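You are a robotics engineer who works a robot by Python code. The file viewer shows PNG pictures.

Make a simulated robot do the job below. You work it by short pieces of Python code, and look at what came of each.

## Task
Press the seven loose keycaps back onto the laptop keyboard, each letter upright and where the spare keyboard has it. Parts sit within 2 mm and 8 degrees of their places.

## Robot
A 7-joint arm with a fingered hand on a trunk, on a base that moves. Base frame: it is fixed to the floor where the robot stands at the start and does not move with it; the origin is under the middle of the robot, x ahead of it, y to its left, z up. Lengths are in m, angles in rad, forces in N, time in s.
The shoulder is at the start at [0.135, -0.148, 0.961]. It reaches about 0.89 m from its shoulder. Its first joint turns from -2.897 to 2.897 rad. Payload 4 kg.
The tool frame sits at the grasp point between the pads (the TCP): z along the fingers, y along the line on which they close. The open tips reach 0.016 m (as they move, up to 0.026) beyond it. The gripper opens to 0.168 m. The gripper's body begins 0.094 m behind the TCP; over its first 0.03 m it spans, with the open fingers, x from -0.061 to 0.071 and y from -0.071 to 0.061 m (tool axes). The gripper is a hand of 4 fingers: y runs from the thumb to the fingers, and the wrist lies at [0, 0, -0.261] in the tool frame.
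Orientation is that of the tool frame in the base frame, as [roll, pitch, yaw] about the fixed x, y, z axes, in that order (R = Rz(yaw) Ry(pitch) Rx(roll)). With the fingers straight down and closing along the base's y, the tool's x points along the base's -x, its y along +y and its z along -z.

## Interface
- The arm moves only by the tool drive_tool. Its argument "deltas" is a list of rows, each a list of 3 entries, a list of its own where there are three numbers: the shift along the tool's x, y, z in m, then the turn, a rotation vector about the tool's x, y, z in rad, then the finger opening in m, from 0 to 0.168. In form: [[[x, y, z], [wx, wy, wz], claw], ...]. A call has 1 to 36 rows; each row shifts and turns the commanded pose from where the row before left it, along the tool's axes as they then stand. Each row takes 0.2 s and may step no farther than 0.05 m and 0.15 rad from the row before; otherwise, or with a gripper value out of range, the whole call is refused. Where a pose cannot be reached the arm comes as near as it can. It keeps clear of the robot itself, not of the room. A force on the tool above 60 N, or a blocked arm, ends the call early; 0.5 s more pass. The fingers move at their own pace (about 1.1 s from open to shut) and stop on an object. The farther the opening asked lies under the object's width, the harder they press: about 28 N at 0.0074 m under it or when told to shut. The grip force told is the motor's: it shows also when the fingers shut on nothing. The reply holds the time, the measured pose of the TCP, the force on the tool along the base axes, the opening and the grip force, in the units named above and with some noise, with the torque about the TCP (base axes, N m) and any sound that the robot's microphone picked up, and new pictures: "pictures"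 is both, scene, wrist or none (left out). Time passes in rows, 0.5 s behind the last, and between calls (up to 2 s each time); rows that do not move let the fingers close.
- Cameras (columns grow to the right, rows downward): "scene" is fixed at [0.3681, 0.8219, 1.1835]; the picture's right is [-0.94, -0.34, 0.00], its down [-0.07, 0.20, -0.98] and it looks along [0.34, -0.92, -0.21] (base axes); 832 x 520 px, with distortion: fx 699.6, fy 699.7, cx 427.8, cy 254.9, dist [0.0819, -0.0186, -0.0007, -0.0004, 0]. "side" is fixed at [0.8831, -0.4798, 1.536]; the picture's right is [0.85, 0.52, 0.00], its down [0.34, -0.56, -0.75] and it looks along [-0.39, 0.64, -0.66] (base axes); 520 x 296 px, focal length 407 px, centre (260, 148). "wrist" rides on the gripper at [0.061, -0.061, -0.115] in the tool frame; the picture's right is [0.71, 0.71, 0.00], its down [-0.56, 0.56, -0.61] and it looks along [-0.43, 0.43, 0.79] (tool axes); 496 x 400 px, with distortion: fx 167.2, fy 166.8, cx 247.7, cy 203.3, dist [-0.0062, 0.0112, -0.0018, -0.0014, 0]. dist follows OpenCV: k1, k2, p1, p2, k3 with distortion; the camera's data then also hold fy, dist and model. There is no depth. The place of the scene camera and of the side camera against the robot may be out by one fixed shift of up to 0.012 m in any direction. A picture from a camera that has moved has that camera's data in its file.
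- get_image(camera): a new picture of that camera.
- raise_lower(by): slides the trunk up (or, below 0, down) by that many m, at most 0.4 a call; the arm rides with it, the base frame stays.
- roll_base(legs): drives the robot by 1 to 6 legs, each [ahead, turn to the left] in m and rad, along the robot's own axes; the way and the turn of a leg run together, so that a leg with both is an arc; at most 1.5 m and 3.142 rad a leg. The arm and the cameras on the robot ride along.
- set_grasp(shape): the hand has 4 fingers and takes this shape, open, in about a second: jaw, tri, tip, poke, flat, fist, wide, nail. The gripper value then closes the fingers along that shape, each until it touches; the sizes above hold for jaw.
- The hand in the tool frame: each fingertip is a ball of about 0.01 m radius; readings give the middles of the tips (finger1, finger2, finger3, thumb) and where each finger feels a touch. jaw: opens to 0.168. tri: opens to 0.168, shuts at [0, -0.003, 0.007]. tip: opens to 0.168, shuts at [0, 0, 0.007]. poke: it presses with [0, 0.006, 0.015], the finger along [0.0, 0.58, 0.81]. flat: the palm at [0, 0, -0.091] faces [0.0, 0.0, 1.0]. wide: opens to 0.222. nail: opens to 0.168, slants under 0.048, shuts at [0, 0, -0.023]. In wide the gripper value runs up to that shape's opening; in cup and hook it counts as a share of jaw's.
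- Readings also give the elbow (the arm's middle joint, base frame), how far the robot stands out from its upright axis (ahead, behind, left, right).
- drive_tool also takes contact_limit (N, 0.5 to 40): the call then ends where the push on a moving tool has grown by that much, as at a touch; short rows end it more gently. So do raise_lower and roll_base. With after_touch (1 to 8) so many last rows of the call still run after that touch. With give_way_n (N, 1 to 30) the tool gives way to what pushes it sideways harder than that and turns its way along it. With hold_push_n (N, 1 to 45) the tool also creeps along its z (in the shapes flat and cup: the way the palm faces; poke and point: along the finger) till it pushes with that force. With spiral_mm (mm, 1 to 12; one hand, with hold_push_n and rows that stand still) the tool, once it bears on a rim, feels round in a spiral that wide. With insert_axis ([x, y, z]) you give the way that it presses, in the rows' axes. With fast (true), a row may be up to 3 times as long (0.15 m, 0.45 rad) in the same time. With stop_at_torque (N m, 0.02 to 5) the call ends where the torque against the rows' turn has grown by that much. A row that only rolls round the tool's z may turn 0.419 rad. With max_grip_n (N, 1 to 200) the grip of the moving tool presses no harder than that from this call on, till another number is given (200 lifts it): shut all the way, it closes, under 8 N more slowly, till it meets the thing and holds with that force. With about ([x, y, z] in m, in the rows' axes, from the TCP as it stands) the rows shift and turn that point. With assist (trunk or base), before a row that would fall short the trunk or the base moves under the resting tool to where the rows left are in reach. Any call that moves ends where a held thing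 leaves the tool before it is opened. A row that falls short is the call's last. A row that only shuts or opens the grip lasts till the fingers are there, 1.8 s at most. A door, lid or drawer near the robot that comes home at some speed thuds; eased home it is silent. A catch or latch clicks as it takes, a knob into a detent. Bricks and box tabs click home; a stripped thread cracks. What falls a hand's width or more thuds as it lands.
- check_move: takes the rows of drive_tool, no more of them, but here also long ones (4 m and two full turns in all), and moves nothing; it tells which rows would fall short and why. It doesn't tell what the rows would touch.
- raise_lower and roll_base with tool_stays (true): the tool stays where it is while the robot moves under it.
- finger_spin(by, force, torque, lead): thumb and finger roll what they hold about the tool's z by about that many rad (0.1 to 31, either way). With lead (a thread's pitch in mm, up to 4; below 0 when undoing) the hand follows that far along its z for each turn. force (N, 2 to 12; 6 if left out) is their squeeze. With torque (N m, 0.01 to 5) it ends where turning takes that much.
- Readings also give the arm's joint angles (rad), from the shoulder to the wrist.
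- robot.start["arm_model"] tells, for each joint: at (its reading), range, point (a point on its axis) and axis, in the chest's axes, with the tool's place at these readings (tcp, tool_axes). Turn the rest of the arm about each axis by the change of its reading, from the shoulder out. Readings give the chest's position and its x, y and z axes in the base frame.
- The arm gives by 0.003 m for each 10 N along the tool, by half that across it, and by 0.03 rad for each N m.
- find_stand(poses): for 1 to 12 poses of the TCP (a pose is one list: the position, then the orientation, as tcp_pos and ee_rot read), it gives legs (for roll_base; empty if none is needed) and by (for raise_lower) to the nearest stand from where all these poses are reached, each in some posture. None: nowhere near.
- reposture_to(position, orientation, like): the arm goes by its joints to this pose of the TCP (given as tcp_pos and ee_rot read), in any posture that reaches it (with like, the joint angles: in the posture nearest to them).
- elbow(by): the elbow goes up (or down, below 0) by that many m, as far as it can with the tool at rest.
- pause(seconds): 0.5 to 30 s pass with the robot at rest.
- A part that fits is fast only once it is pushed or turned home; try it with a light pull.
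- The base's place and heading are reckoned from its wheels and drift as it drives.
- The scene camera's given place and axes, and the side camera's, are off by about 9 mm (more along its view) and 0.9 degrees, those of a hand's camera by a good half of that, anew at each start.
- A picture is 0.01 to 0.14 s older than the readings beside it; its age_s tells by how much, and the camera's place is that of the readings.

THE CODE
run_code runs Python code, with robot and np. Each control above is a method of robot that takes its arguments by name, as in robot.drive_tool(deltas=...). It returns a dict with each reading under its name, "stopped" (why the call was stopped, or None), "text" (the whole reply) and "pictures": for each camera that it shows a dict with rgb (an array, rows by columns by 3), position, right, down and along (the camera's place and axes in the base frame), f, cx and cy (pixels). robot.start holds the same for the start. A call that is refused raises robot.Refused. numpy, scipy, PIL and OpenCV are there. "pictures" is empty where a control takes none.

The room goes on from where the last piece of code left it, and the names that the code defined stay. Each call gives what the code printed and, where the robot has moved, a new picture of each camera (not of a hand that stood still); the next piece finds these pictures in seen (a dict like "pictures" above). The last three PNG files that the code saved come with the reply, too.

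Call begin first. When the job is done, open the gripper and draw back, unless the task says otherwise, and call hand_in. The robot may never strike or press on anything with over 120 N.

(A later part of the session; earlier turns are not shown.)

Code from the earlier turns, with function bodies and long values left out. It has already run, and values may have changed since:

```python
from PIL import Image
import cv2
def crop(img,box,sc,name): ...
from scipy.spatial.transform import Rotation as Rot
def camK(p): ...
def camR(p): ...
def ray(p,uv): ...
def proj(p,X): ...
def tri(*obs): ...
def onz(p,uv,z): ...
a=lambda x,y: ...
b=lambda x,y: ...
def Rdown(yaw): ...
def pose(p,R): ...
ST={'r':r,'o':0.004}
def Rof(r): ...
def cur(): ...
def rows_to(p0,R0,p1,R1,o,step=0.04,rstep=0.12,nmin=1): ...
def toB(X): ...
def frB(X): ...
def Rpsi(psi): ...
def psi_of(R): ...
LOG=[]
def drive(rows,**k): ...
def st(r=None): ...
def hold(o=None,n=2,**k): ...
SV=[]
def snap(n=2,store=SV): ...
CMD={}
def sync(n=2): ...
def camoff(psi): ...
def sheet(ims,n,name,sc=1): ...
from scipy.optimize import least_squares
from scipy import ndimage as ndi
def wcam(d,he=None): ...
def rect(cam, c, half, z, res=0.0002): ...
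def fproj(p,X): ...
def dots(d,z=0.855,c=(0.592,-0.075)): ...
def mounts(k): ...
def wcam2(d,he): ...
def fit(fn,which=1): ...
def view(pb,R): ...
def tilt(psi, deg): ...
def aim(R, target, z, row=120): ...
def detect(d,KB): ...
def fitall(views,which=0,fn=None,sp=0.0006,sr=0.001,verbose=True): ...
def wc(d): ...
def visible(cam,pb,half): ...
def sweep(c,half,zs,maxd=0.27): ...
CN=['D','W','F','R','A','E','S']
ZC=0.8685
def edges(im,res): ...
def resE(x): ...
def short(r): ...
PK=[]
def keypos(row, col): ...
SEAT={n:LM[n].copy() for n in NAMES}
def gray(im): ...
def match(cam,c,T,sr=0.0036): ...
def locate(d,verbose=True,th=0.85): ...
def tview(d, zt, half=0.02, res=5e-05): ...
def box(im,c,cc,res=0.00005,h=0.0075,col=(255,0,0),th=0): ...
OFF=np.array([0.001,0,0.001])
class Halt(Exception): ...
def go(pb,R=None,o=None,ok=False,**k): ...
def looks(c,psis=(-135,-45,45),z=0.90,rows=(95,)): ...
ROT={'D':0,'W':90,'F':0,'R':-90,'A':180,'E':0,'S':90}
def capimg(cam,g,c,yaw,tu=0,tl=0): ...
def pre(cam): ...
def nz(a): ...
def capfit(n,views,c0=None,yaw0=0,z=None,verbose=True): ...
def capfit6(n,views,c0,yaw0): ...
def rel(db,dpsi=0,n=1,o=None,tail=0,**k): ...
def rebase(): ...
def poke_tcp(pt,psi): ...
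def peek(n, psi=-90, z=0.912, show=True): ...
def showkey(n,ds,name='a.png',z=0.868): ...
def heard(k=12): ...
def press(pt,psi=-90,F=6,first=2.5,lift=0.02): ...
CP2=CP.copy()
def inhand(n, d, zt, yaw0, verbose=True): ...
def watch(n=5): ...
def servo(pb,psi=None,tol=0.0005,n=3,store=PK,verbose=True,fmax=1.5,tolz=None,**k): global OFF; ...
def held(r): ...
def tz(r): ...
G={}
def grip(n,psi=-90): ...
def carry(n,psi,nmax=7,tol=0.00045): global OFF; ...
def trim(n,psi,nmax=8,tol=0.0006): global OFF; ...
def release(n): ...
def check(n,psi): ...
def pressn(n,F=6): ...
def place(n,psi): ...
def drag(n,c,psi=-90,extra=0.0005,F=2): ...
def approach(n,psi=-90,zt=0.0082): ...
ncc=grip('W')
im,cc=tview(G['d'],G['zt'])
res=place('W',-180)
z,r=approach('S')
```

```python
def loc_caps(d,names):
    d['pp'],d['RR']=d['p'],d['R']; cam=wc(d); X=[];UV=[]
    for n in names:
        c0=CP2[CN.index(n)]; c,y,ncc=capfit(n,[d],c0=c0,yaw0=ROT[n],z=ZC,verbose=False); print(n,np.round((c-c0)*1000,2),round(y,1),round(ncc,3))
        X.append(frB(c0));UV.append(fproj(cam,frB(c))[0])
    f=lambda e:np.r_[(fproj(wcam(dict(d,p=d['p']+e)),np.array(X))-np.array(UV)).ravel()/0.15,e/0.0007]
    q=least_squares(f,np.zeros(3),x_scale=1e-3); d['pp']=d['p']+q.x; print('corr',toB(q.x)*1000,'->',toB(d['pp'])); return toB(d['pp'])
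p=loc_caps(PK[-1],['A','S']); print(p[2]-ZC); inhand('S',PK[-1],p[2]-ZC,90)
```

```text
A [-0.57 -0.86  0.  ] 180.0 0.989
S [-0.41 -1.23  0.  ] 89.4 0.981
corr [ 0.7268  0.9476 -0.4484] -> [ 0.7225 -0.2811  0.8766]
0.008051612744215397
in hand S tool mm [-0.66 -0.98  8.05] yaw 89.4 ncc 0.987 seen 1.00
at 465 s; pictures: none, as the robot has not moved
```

```python
def grip(n,psi=-90,zt=None):
    r=hold(0.0,1,max_grip_n=1.5)
    d=snap(n=1,store=PK); p=locate(d,verbose=False); G['zt']=zt or p[2]-ZC; G['yaw0']=ROT[n]; G['psi']=psi
    print('gripped',d['r']['opening'],d['r'].get('touch'),d['r']['fingertips']); assert held(d['r'])
    inhand(n,d,G['zt'],ROT[n])
    c0=toB(CMD['p']); go(c0+[0,0,0.006],step=0.003); r=go(c0+[0,0,0.022],step=0.008)
    d=snap(n=1,store=PK); locate(d,verbose=False); print('lifted',d['r']['opening'],d['r'].get('touch')); assert held(d['r'])
    G['ct'],G['yaw'],ncc,_=inhand(n,d,G['zt'],ROT[n]); G['d']=d
    im,cc=tview(d,G['zt']); box(im,cc,toB(d['pp']+d['RR']@G['ct']),th=np.radians(G['yaw'])); Image.fromarray(im).save('c.png')
    return ncc
ncc=grip('S',zt=0.0081); assert ncc>0.9
res=place('S',-180)
```

```text
few landmarks []
gripped 0.0116 [None, [0.0002, 0.0085, 0.0088], None, [0.0005, -0.0067, 0.009]] [[0.1203, 0.0001, -0.0102], [-0.0003, 0.0162, 0.0065], [-0.1189, 0.0006, -0.0088], [0.0002, -0.015, 0.007]]
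in hand S tool mm [-0.41  0.77  8.1 ] yaw 92.6 ncc 0.982 seen 0.62
STOPPED stopped in row 3: the held thing left the tool; the commanded pose is now the measured one []
Traceback (most recent call last):
  File "code48", line 12, in <module>
    ncc=grip('S',zt=0.0081); assert ncc>0.9
  File "code48", line 7, in grip
    c0=toB(CMD['p']); go(c0+[0,0,0.006],step=0.003); r=go(c0+[0,0,0.022],step=0.008)
                      ~~^^^^^^^^^^^^^^^^^^^^^^^^^^^
  File "code29", line 6, in go
    if r['stopped'] and not ok: raise Halt(r['stopped'])
                                ^^^^^^^^^^^^^^^^^^^^^^^^
Halt: stopped in row 3: the held thing left the tool; the commanded pose is now the measured one
at 468 s; pictures: scene, wrist, side
```

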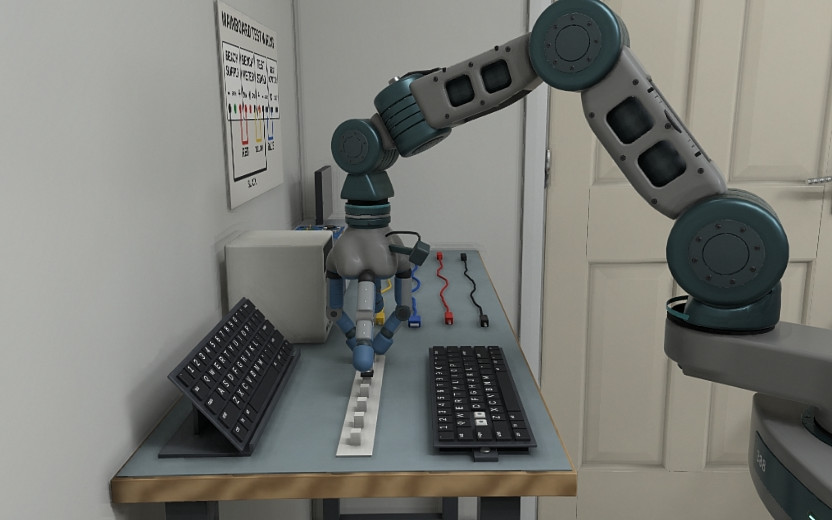

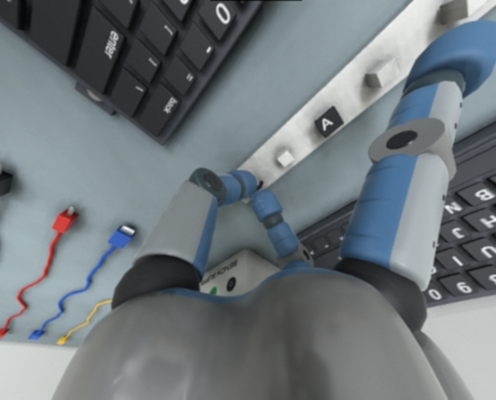

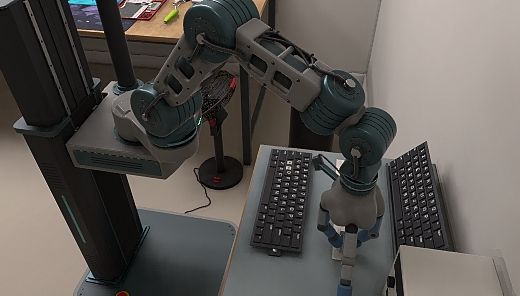

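```python
for l in LOG[-4:]: print(l['time'],toB(l['tcp_pos']),l['force'],l['opening'],l['grasp_force'],l.get('touch'),l.get('heard'))
rebase(); c0=toB(CMD['p'])
ST['o']=0.0
r=rel([0,0,0.012],n=3); hold(0.05,1); rebase()
d=snap(store=PK); d['pp'],d['RR']=d['p'],d['R']; st()
im,f=rect(wc(d),CP2[6],(0.025,0.025),ZC,0.00007); im=im.copy(); box(im,CP2[6],CP2[6],0.00007); Image.fromarray(im).save('a.png')
crop(d['s']['rgb'],(330,320,410,400),10,'b.png')
im,cc=tview(PK[-2],0.0081); Image.fromarray(im).save('c.png')
```

```text
464.5 [ 0.7217 -0.2821  0.877 ] [-0.1, -0.2, 0.6] 0.0304 1.9 None None
466.0 [ 0.7211 -0.2818  0.876 ] [-0.9, -0.8, -0.8] 0.0118 1.5 [None, [-0.0001, 0.0096, 0.0092], None, [-0.0004, -0.007, 0.0098]] None
466.6 [ 0.7212 -0.2818  0.8761] [-0.8, -0.8, 0.1] 0.0116 1.6 [None, [0.0002, 0.0085, 0.0088], None, [0.0005, -0.0067, 0.009]] None
467.9 [ 0.7222 -0.2813  0.8831] [-0.9, -0.1, 2.0] 0.0001 1.3 [None, [0.0001, 0.0039, 0.0124], None, [-0.0003, -0.006, 0.0147]] None
t 471.6 B [ 0.7199 -0.281   0.8957] psi -90.22 z [-0.0016 -0.002  -1.    ] F [0.23, 0.1, 0.04] op 0.0503 g 0.0 stop None {}
at 472 s; pictures: scene, wrist, side, a.png, b.png, c.png
```

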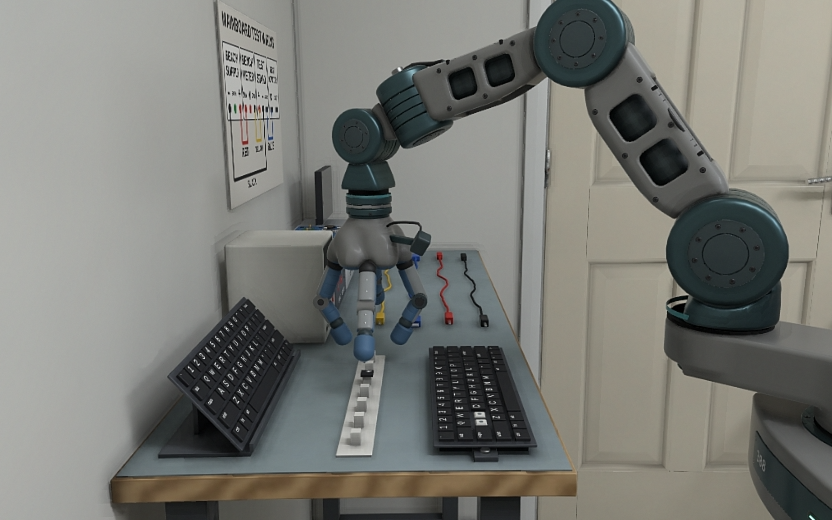

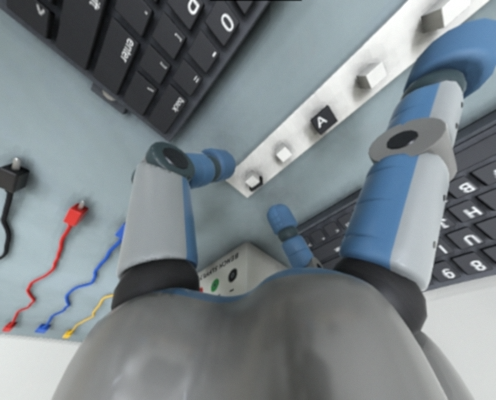

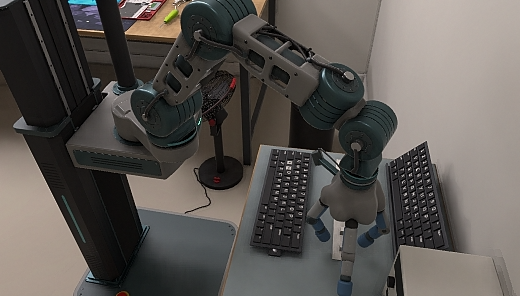

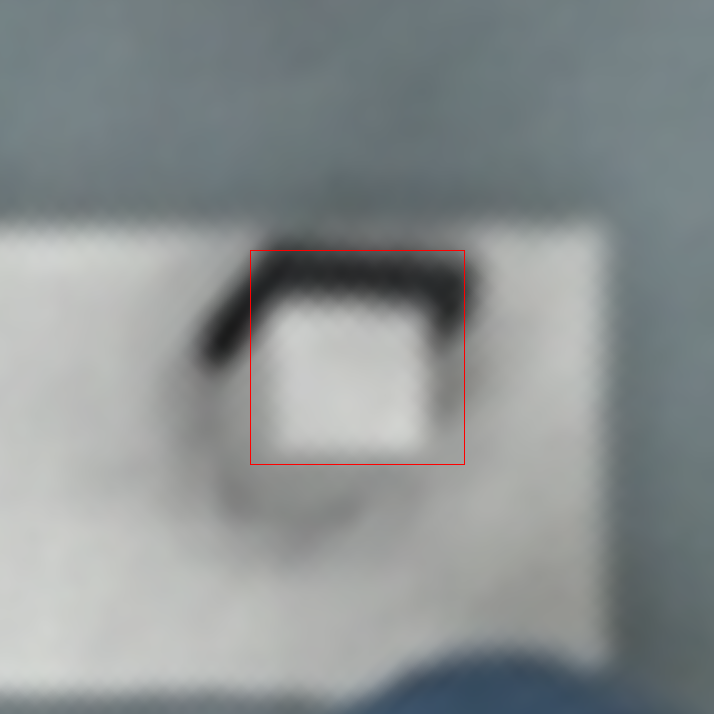

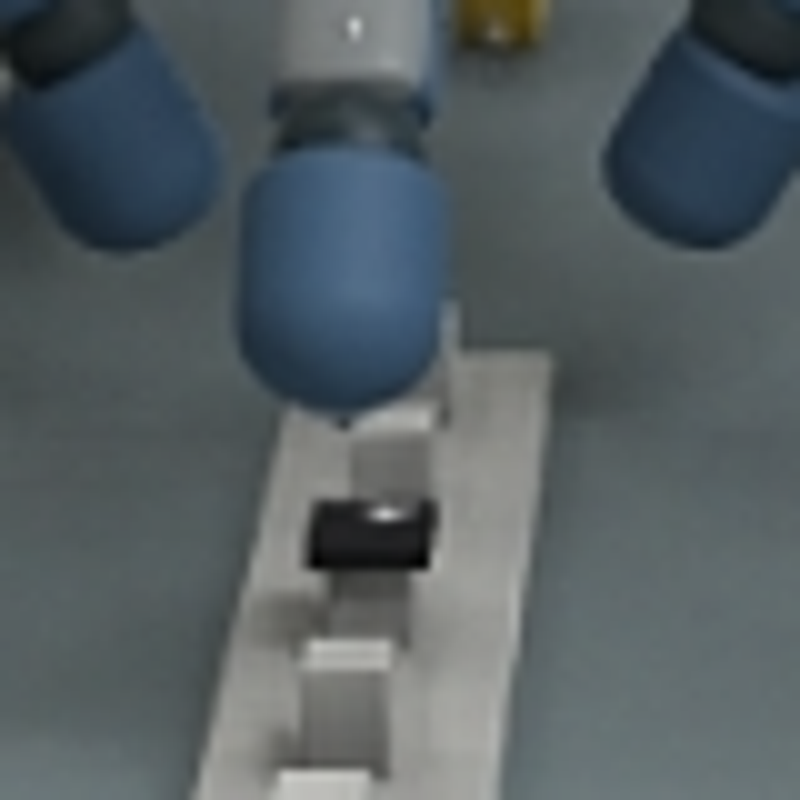

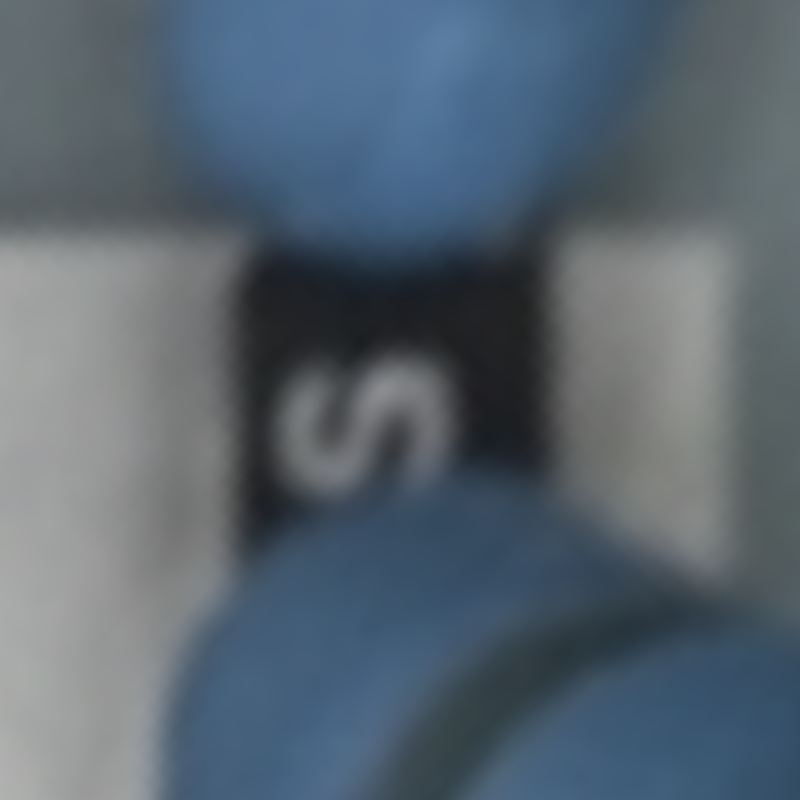

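```python
go([0.70,-0.26,0.93]); go([0.66,-0.22,0.93],-90)
ST['r']=robot.set_grasp(shape='jaw'); ST['o']=0.168; hold(0.168,1,max_grip_n=200)
VS=[]
def vw(pb,R):
    go(np.array(pb)+OFF,R); d=snap(store=PK); locate(d); VS.append(d); return d
vw([0.66,-0.2,0.92],-135)
go([0.66,-0.22,0.93],-200)
vw([0.69,-0.25,0.925],-225)
vw([0.69,-0.21,0.925],-225)
vw([0.66,-0.28,0.91],-225)
ims=[]
for d in VS:
    uv=fproj(wc(d),frB([0.727,-0.282,0.861]))[0]; print(uv)
    x,y=int(uv[0]),int(uv[1]); pad=np.pad(d['w']['rgb'],((40,40),(40,40),(0,0)))
    ims.append(cv2.resize(pad[y:y+80,x:x+80],None,fx=6,fy=6,interpolation=cv2.INTER_CUBIC))
sheet(ims,4,'a.png')
crop(VS[0]['s']['rgb'],(350,335,395,380),18,'b.png')
crop(seen['side']['rgb'] if False else robot.get_image(camera='side')['pictures']['side']['rgb'],(320,225,370,275),14,'c.png')
```

```text
loc 20 4567890TYUIOPGHJKLXC corr mm [ 1.0633  0.8965 -0.3723] rms px 0.07 -> [ 0.6624 -0.2     0.918 ] psi -134.79
loc 8 7890UIOP corr mm [ 1.0165 -1.0712 -0.2636] rms px 0.11 -> [ 0.6911 -0.2514  0.9212] psi 134.97
loc 12 567890TYUIOP corr mm [1.23   0.3401 0.488 ] rms px 0.14 -> [ 0.6901 -0.2102  0.924 ] psi 134.95
loc 6 90OPKL corr mm [ 1.0357 -0.4851 -0.2338] rms px 0.35 -> [ 0.6603 -0.2822  0.9108] psi 134.95
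[294.4105 220.5744]
[282.221  134.5064]
[321.2438 133.2293]
[253.3458 100.4784]
at 485 s; pictures: scene, wrist, side, a.png, b.png, c.png
```

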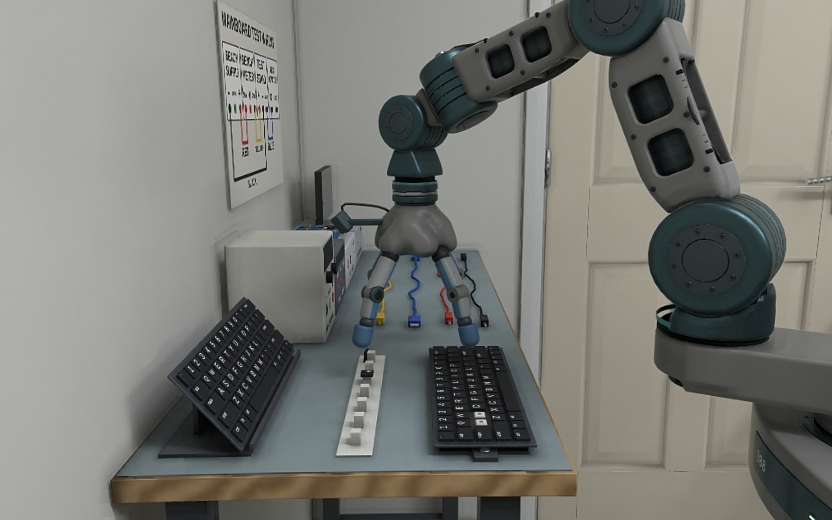

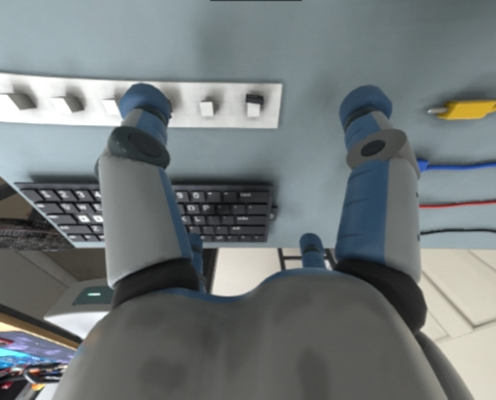

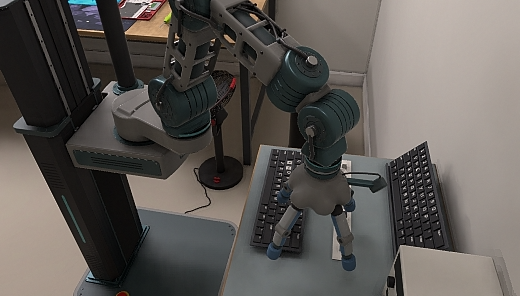

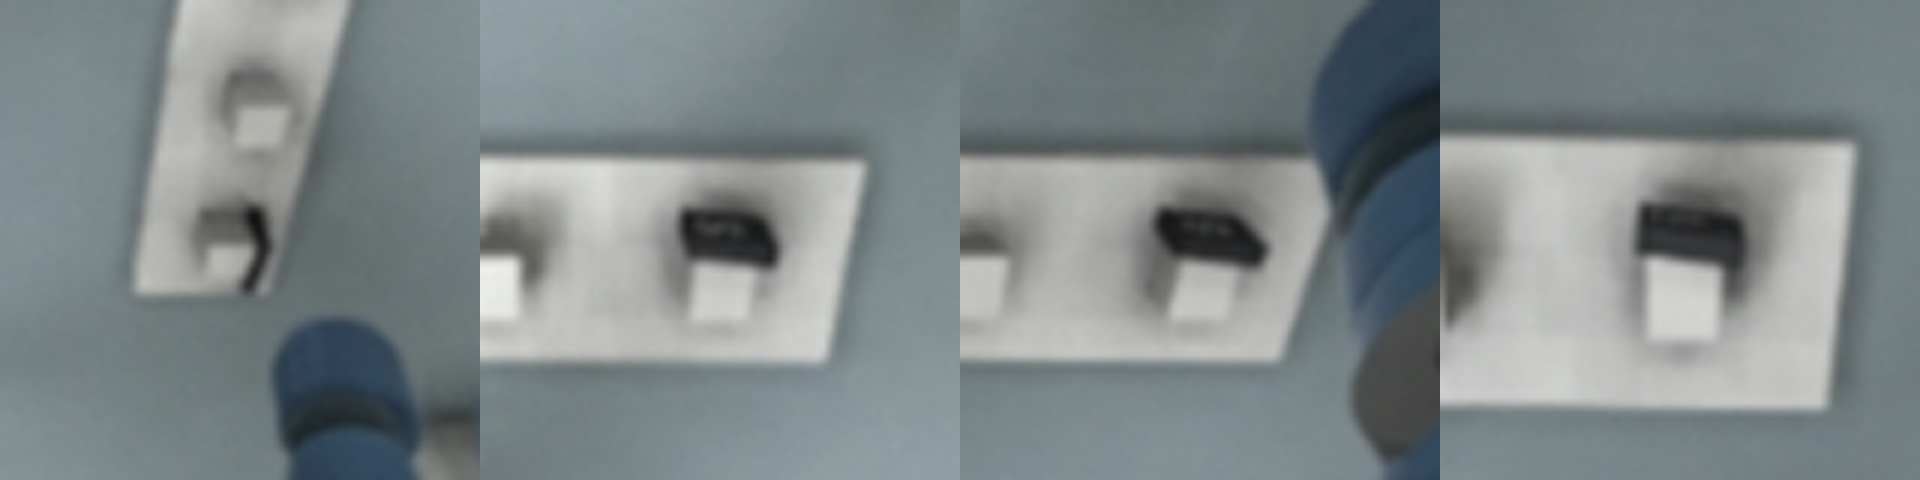

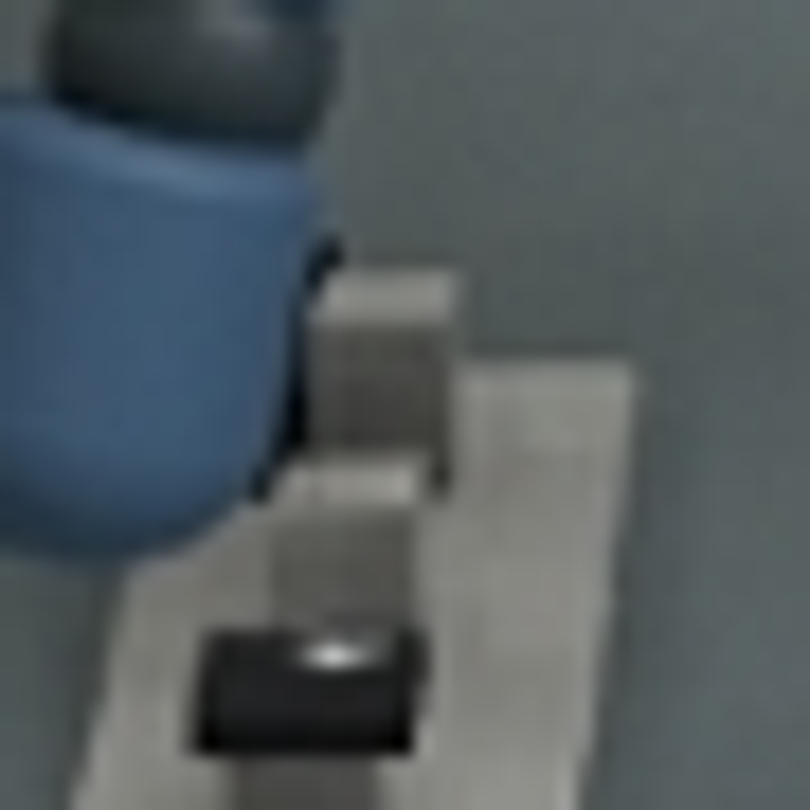

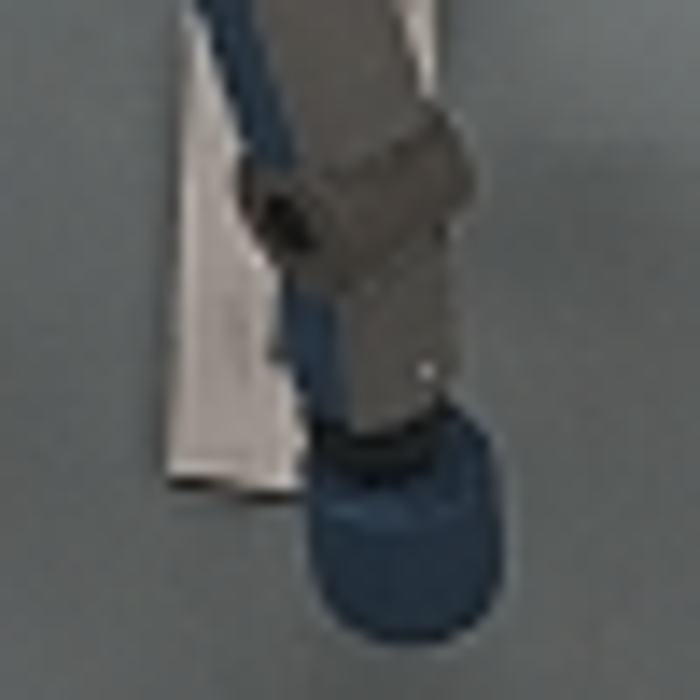

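```python
go([0.65,-0.28,0.95]); go([0.65,-0.28,0.95],-135); go([0.65,-0.28,0.95],-45)
VG=[]
for pb,R in [([0.67,-0.33,0.95],Rpsi(-45)),([0.67,-0.29,0.95],Rpsi(-45)),([0.69,-0.25,0.96],Rpsi(-90))]:
    VG.append(vw(pb,R))
sheet([d['w']['rgb'][130:300,160:350] for d in VG],3,'a.png',3.4)
ims=[rect(wc(d),(0.80,-0.32),(0.11,0.09),0.853,0.0003)[0].copy() for d in VG]
for im in ims:
    for k in range(0,600,67): im[:,k]=im[:,k]*0.5+120
    for k in range(33,733,67): im[k]=im[k]*0.5+120
sheet(ims,3,'b.png')
```

```text
few landmarks ['K']
loc 9 90OPHKLNM corr mm [-0.5195  0.5548  0.1823] rms px 0.05 -> [ 0.6723 -0.2906  0.949 ] psi -45.08
loc 12 67890UIOPJKL corr mm [0.8552 1.1653 0.164 ] rms px 0.05 -> [ 0.6905 -0.2508  0.9592] psi -89.73
at 497 s; pictures: scene, wrist, side, a.png, b.png
```

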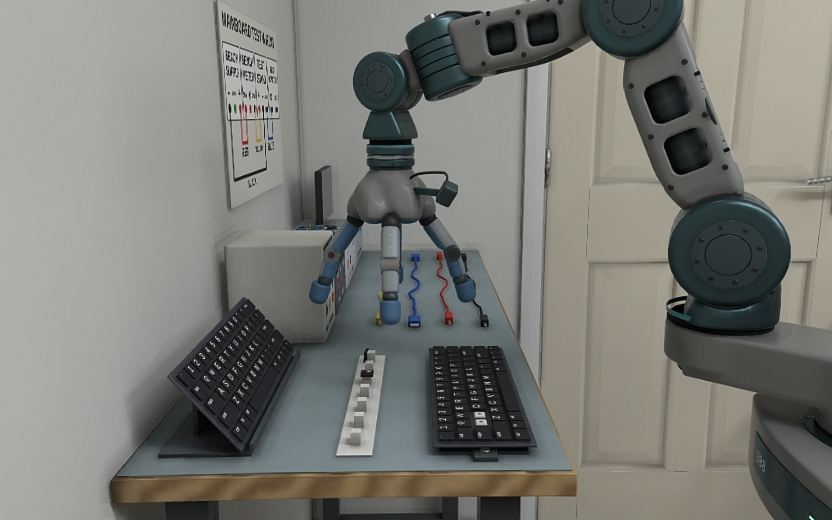

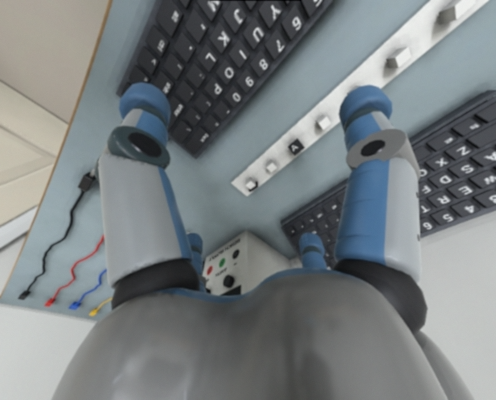

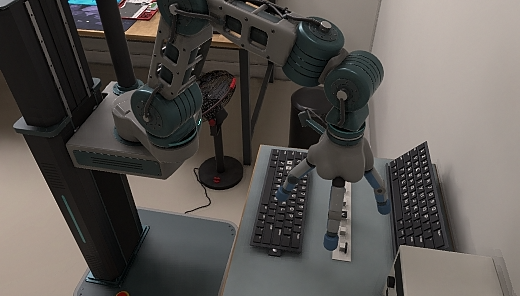

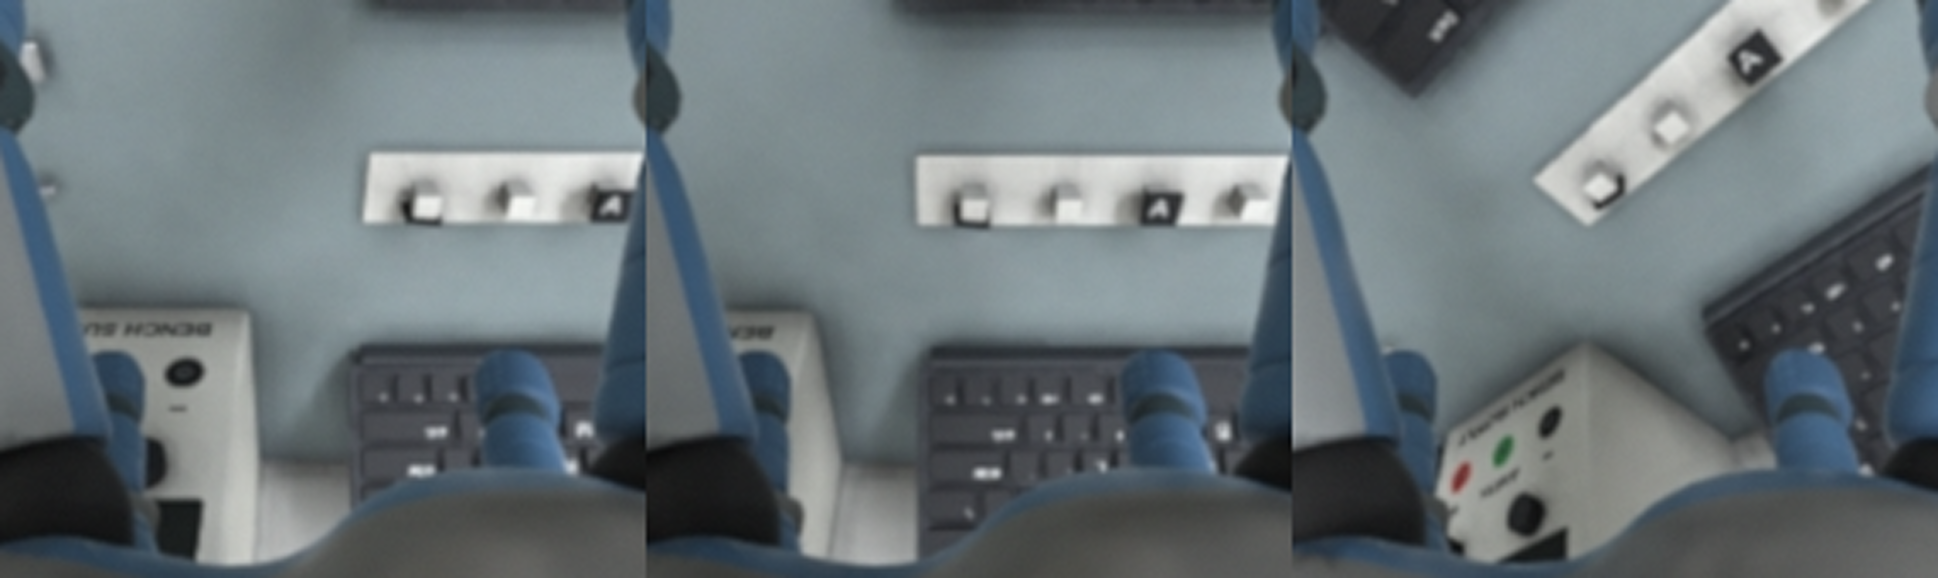

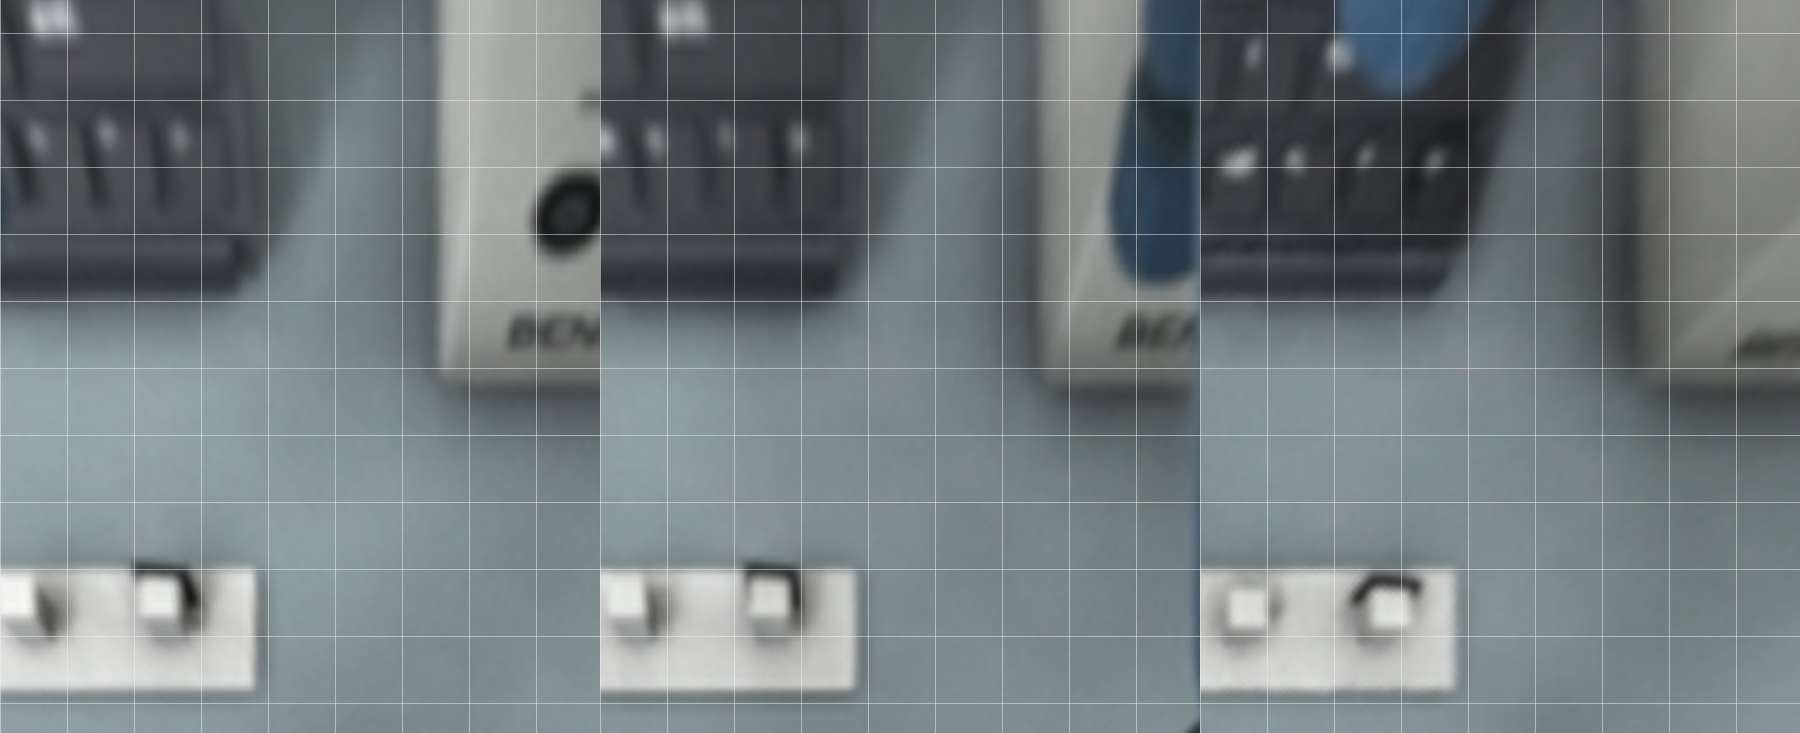

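```python
def raybox(o,D,c,R,h):
    oo=(o-c)@R; dd=D@R
    with np.errstate(divide='ignore',invalid='ignore'):
        t1=(-h-oo)/dd; t2=(h-oo)/dd
    tn=np.minimum(t1,t2).max(1); tf=np.maximum(t1,t2).min(1)
    return np.where(tn<tf,tn,np.inf)
POST=CP2[6].copy(); POST[2]=0.86
def prep(d,c,hw=17,ss=4):
    cam=wc(d); uv=np.round(fproj(cam,frB(c))[0]).astype(int)
    xs=uv[0]-hw+(np.arange((2*hw+1)*ss)+.5)/ss-.5; ys=uv[1]-hw+(np.arange((2*hw+1)*ss)+.5)/ss-.5
    X,Y=np.meshgrid(xs,ys); K,ds=camK(cam)
    n=cv2.undistortPointsIter(np.stack([X,Y],-1).reshape(-1,1,2),K,ds,None,None,(3,50,1e-9))[:,0]
    D=toB(np.c_[n,np.ones(len(n))]@camR(cam).T); o=toB(cam['position'])
    I=gray(cam['rgb'])[uv[1]-hw:uv[1]+hw+1,uv[0]-hw:uv[0]+hw+1]
    tp=raybox(o,D,POST,np.eye(3),np.array([0.005,0.005,0.007]))
    return dict(o=o,D=D,I=I,tp=tp,n=2*hw+1,ss=ss)
def capR(yaw,lean,roll): return Rot.from_euler('ZYX',[yaw,-lean,roll],degrees=True).as_matrix()  # x = letter normal
def render(P,c,R,h):
    t=raybox(P['o'],P['D'],c,R,h); m=(np.isfinite(t)&(t<P['tp'])).reshape(P['n']*P['ss'],-1).astype(float)
    m=ndi.gaussian_filter(m,0.75*P['ss']); return m.reshape(P['n'],P['ss'],P['n'],P['ss']).mean((1,3))
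c0=np.array([0.729,-0.283,0.8615])
PP=[prep(d,c0) for d in VS]
for P in PP:
    I=P['I']; dark=np.percentile(I,0.7); bg=np.clip(ndi.grey_closing(I,size=(15,15))*0.8,90,None)
    P['M']=np.clip((bg-I)/(bg-dark-12),0,1)
def un(x): return c0+x[:3]*1e-3,capR(*(x[3:6]*5)),np.array([0.00175+x[6]*5e-4,0.0075,0.0075])
def resS(x): 
    c,R,h=un(x); return np.concatenate([(render(P,c,R,h)-P['M']).ravel() for P in PP]+[[x[6]*1.0,x[5]*3]])
def jac(x):
    return np.array([(resS(x+e*0.15)-resS(x-e*0.15))/0.3 for e in np.eye(7)]).T
q=least_squares(resS,np.array([0,0,0,-1.2,1,0,0.]),jac=jac,loss='soft_l1',f_scale=0.2,max_nfev=25)
cS,RS,hS=un(q.x); print(cS,q.x[3:6]*5,hS)
ims=[];im2=[]
for P in PP:
    m=render(P,cS,RS,hS); I=cv2.resize(P['I'],None,fx=8,fy=8,interpolation=cv2.INTER_CUBIC).clip(0,255).astype(np.uint8); I=np.dstack([I]*3).copy()
    mm=cv2.resize(m,None,fx=8,fy=8,interpolation=cv2.INTER_CUBIC)>0.5
    I[mm^ndi.binary_erosion(mm)]=(255,0,0); ims.append(I)
sheet(ims,4,'a.png',1.5)
print('table edge',[toB(onz(wc(SV[12]),uv,0.852)) for uv in [(200,9),(300,12)]])
im,f=rect(wc(SV[12]),(0.58,-0.02),(0.09,0.09),0.852,0.0002); im=im.copy()
for k in range(0,900,50): im[:,k]=im[:,k]*0.6+90; im[k]=im[k]*0.6+90
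Image.fromarray(im).save('b.png')
```

```text
[ 0.7281 -0.2828  0.8595] [-6.0106  2.4705 -1.3277] [0.0024 0.0075 0.0075]
table edge [array([0.5498, 0.0092, 0.852 ]), array([0.6197, 0.009 , 0.852 ])]
at 497 s; pictures: a.png, b.png
```

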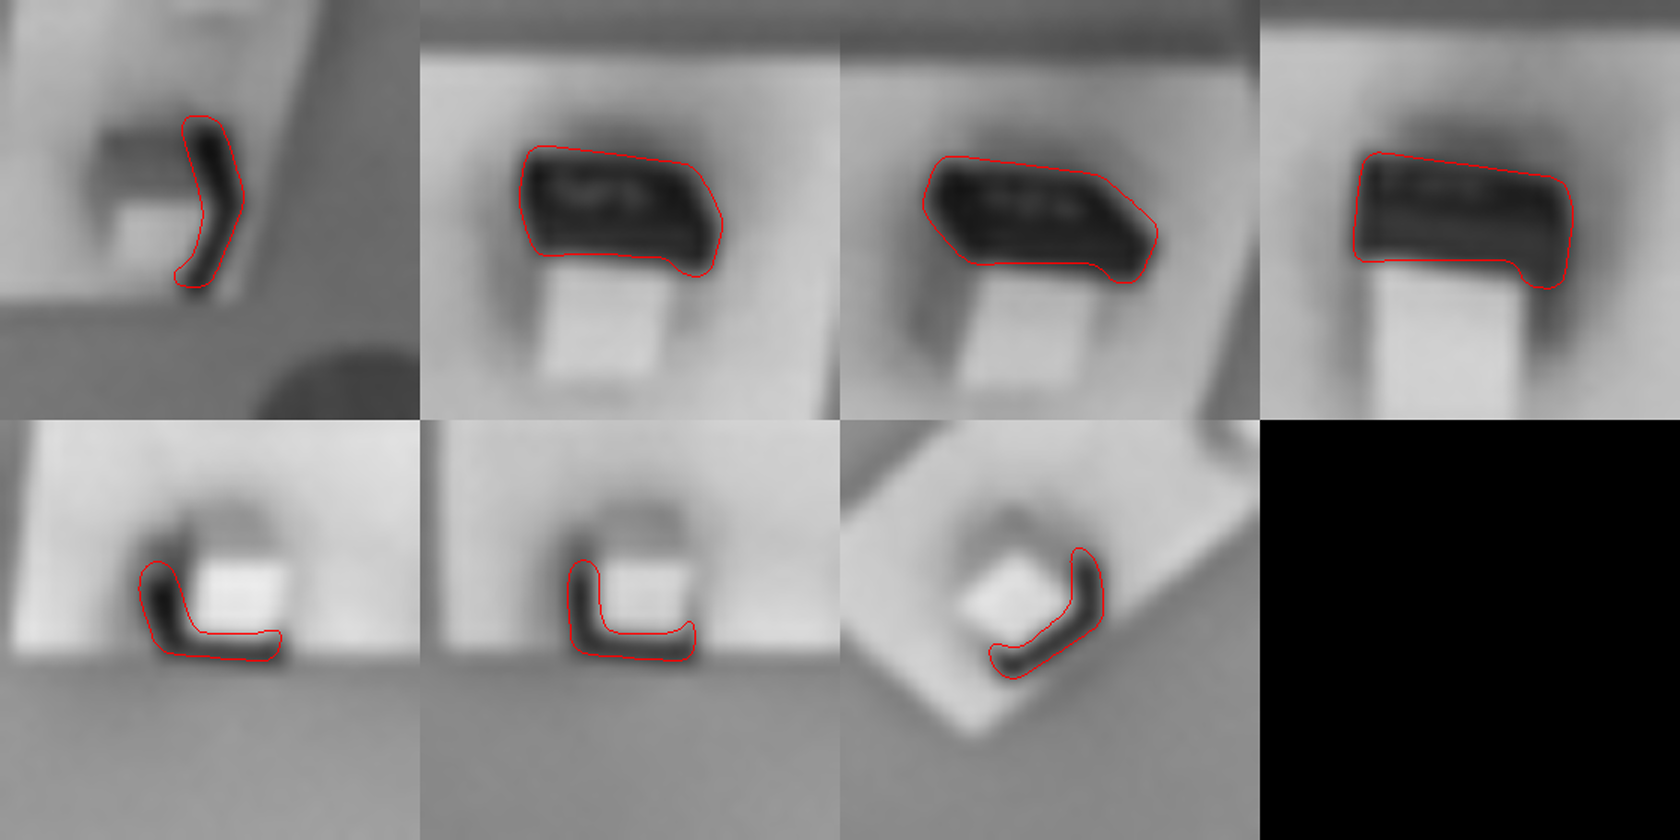

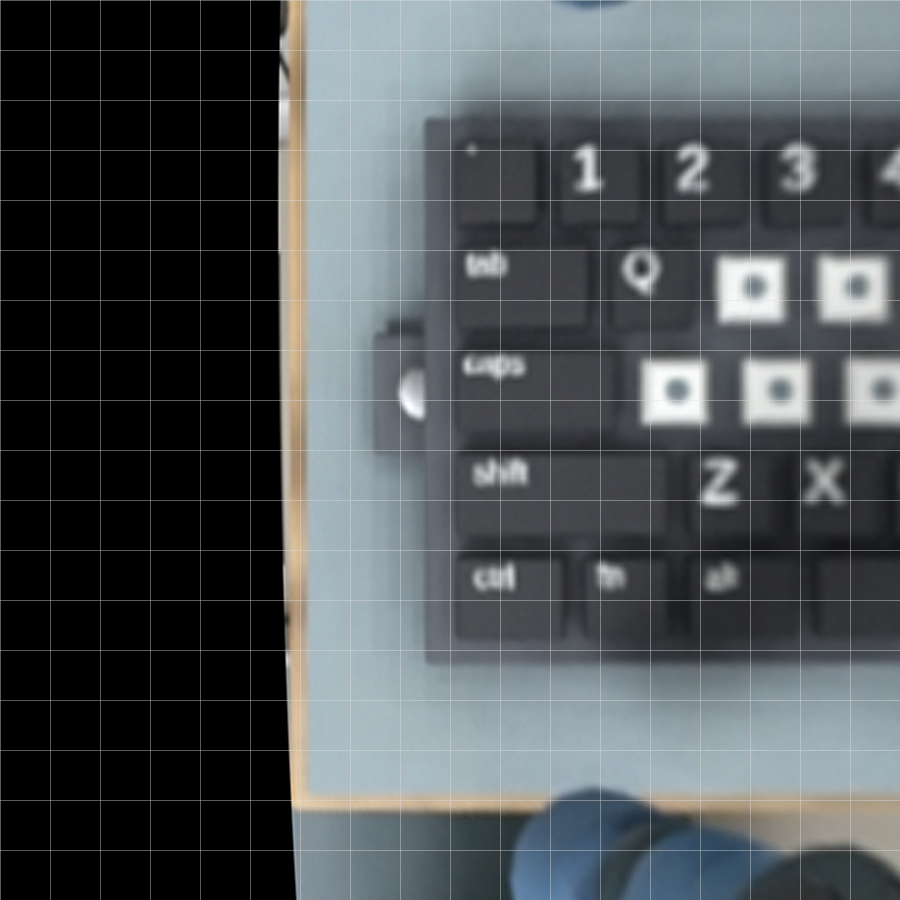

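```python
go([0.63,-0.2,0.95],-135); go([0.63,-0.2,0.95],-200); go([0.64,-0.2,0.95],-270); print(ST['r']['joint angles'])
def approach2(n,psi,zt=0.008):
    global OFF
    c=CP2[CN.index(n)]
    if ST['r']['shape']!='tip': ST['r']=robot.set_grasp(shape='tip')
    hold(0.027,1,max_grip_n=1.5)
    want=np.array([0,0.0008,zt]); tg=c-toB(Rpsi(psi)@want)
    go(np.array([tg[0],tg[1],0.92])+OFF,psi,0.027)
    d=servo([tg[0],tg[1],0.893],psi,n=2,tol=0.001)
    d=servo(tg,psi,n=14,tol=0.0006,tolz=0.0005,step=0.004)
    z=toB(d['pp'])[2]-ZC; r=inhand(n,d,z,ROT[n]); print(d['r']['fingertips'],d['r']['joint angles'])
    im,cc=tview(d,z); box(im,cc,r[3],th=np.radians(r[1])); Image.fromarray(im).save('b.png')
    return z,r
z,r=approach2('A',-270)
```

```text
[0.204, 0.293, 0.047, 1.983, -0.017, 1.11, 2.63]
  servo [ 0.7274 -0.201   0.8925] err mm [-5.28 -0.83  0.54] psi 90.22 F [-0.14, 0.26, 0.07] 0.0267 
  servo [ 0.7243 -0.2016  0.892 ] err mm [-2.1  -0.26  0.97] psi 90.28 F [-0.49, 0.0, 0.36] 0.0267 
  servo [ 0.7239 -0.2032  0.8759] err mm [-1.71  1.36  0.62] psi 90.26 F [-0.04, 0.54, 0.22] 0.0267 
  servo [ 0.7223 -0.2021  0.8762] err mm [-0.15  0.27  0.26] psi 90.27 F [0.11, 0.16, -0.03] 0.0267 
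in hand A tool mm [-0.23  0.82  7.73] yaw 179.3 ncc 0.989 seen 1.00
[[0.1245, 0.0, -0.0117], [0.0, 0.0227, 0.0069], [-0.1246, -0.0002, -0.0118], [0.0, -0.024, 0.0061]] [0.194, 0.215, 0.407, 1.773, -0.012, 0.96, 2.712]
at 513 s; pictures: scene, wrist, side, b.png
```

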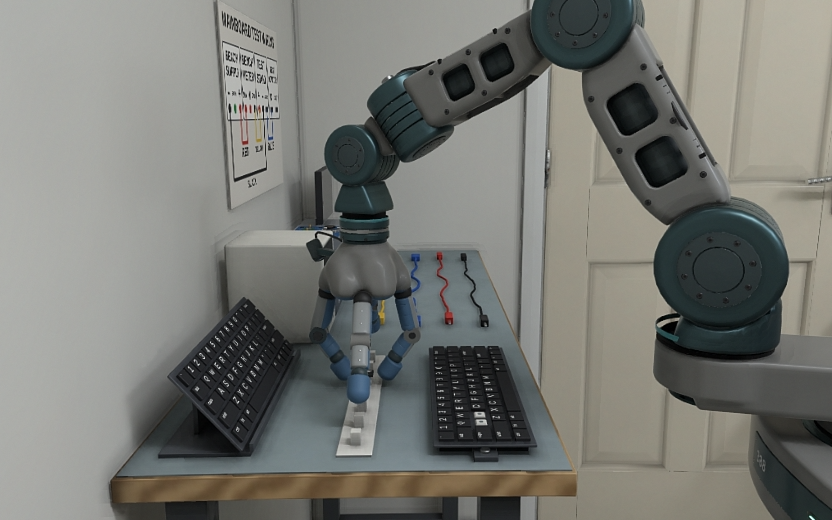

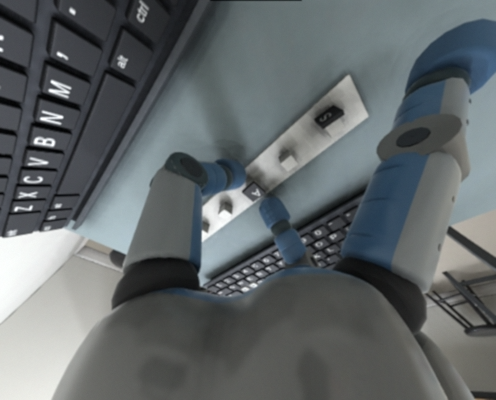

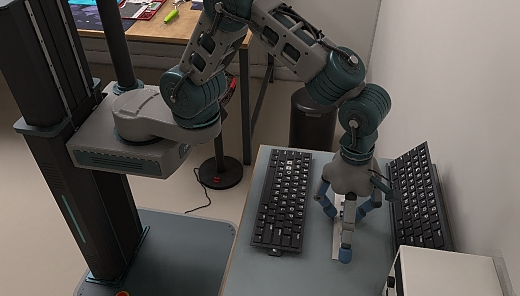

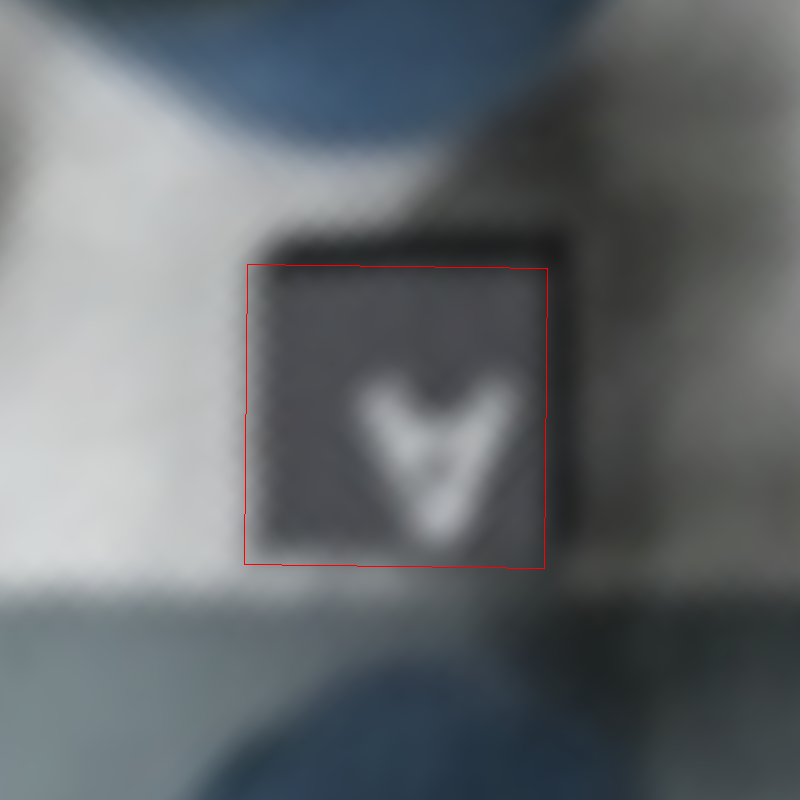

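```python
n='A'; psi=-270; cA=CP2[4]
r=hold(0.0,1,max_grip_n=1.5)
for it in range(4):
    d=snap(n=1,store=PK); p=locate(d,verbose=False)
    if it==0: G['zt']=p[2]-ZC; G['yaw0']=180; G['psi']=psi
    ct,yw,ncc,c=inhand(n,d,G['zt'],180); e=(cA-c)*[1,1,0]; print('off post mm',-e*1000,d['r']['opening'],d['r'].get('touch'),d['r']['mean force']); assert held(d['r'])
    if np.abs(e).max()<0.0008: break
    go(toB(CMD['p'])+e*0.7)
else: raise Halt('not centred')
c0=toB(CMD['p']); go(c0+[0,0,0.006],step=0.003); r=go(c0+[0,0,0.022],step=0.008)
d=snap(n=1,store=PK); locate(d,verbose=False); print('lifted',d['r']['opening'],d['r'].get('touch')); assert held(d['r'])
G['ct'],G['yaw'],ncc,_=inhand(n,d,G['zt'],180); assert ncc>0.9
r=go(np.array([0.61,-0.10,0.898])+OFF,-180,step=0.03,rstep=0.14); assert held(r)
res=place('A',-90)
```

```text
in hand A tool mm [-0.33 -0.61  7.71] yaw 177.3 ncc 0.956 seen 0.75
off post mm [1.3732 0.0047 0.    ] 0.0135 [None, [-0.0002, 0.0067, 0.0077], None, [-0.0005, -0.0084, 0.0089]] [-0.75, -0.24, -0.26]
in hand A tool mm [-0.46 -0.8   7.71] yaw 177.0 ncc 0.964 seen 0.77
off post mm [0.8567 0.1272 0.    ] 0.0137 [None, [-0.0003, 0.0072, 0.0068], None, [0.0007, -0.0073, 0.0077]] [0.49, -0.04, 0.35]
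in hand A tool mm [-0.27 -0.7   7.71] yaw 177.3 ncc 0.960 seen 0.76
off post mm [ 0.1118 -1.001   0.    ] 0.0123 [None, [-0.0004, 0.0081, 0.0079], None, [0.0001, -0.0084, 0.008]] [-0.17, -0.06, 0.63]
in hand A tool mm [-0.06 -0.85  7.71] yaw 178.0 ncc 0.954 seen 0.73
off post mm [-0.3208 -0.2553  0.    ] 0.0122 [None, [0.0001, 0.0072, 0.0077], None, [0.0003, -0.0082, 0.0082]] [-0.04, -0.1, -0.59]
lifted 0.0125 [None, [-0.0001, 0.0069, 0.0078], None, [0.001, -0.0095, 0.0098]]
in hand A tool mm [-0.05 -1.85  7.72] yaw 174.7 ncc 0.960 seen 0.73
  t 526.1 z 0.8896 err [0.78 1.09 0.36] ct [ 0.14 -1.11  7.71] yaw -3.4 ncc 0.981 F [-0.12, 0.5, 0.01] 0.0121 [0.008, 0.0105]
  t 526.9 z 0.8876 err [ 0.78  0.03 -0.8 ] ct [ 0.15 -1.12  7.71] yaw -3.5 ncc 0.981 F [0.71, 0.08, 0.26] 0.0121 [0.0076, 0.0099]
  t 526.9 z 0.8876 err [ 0.78  0.03 -0.8 ] ct [ 0.15 -1.12  7.71] yaw -3.5 ncc 0.981 F [0.71, 0.08, 0.26]
  t 527.9 z 0.8868 err [ 0.24  0.12 -0.01] ct [ 0.14 -1.14  7.71] yaw -3.7 ncc 0.981 F [0.22, 0.07, -0.06]
released [ 0.5919 -0.0624  0.8868] 0.0201 None None
A off [2.23 2.77 2.25] yaw -2.8 slope u,l [-0.134 -0.26 ] ncc 0.995
at 535 s; pictures: scene, wrist, side, a.png
```

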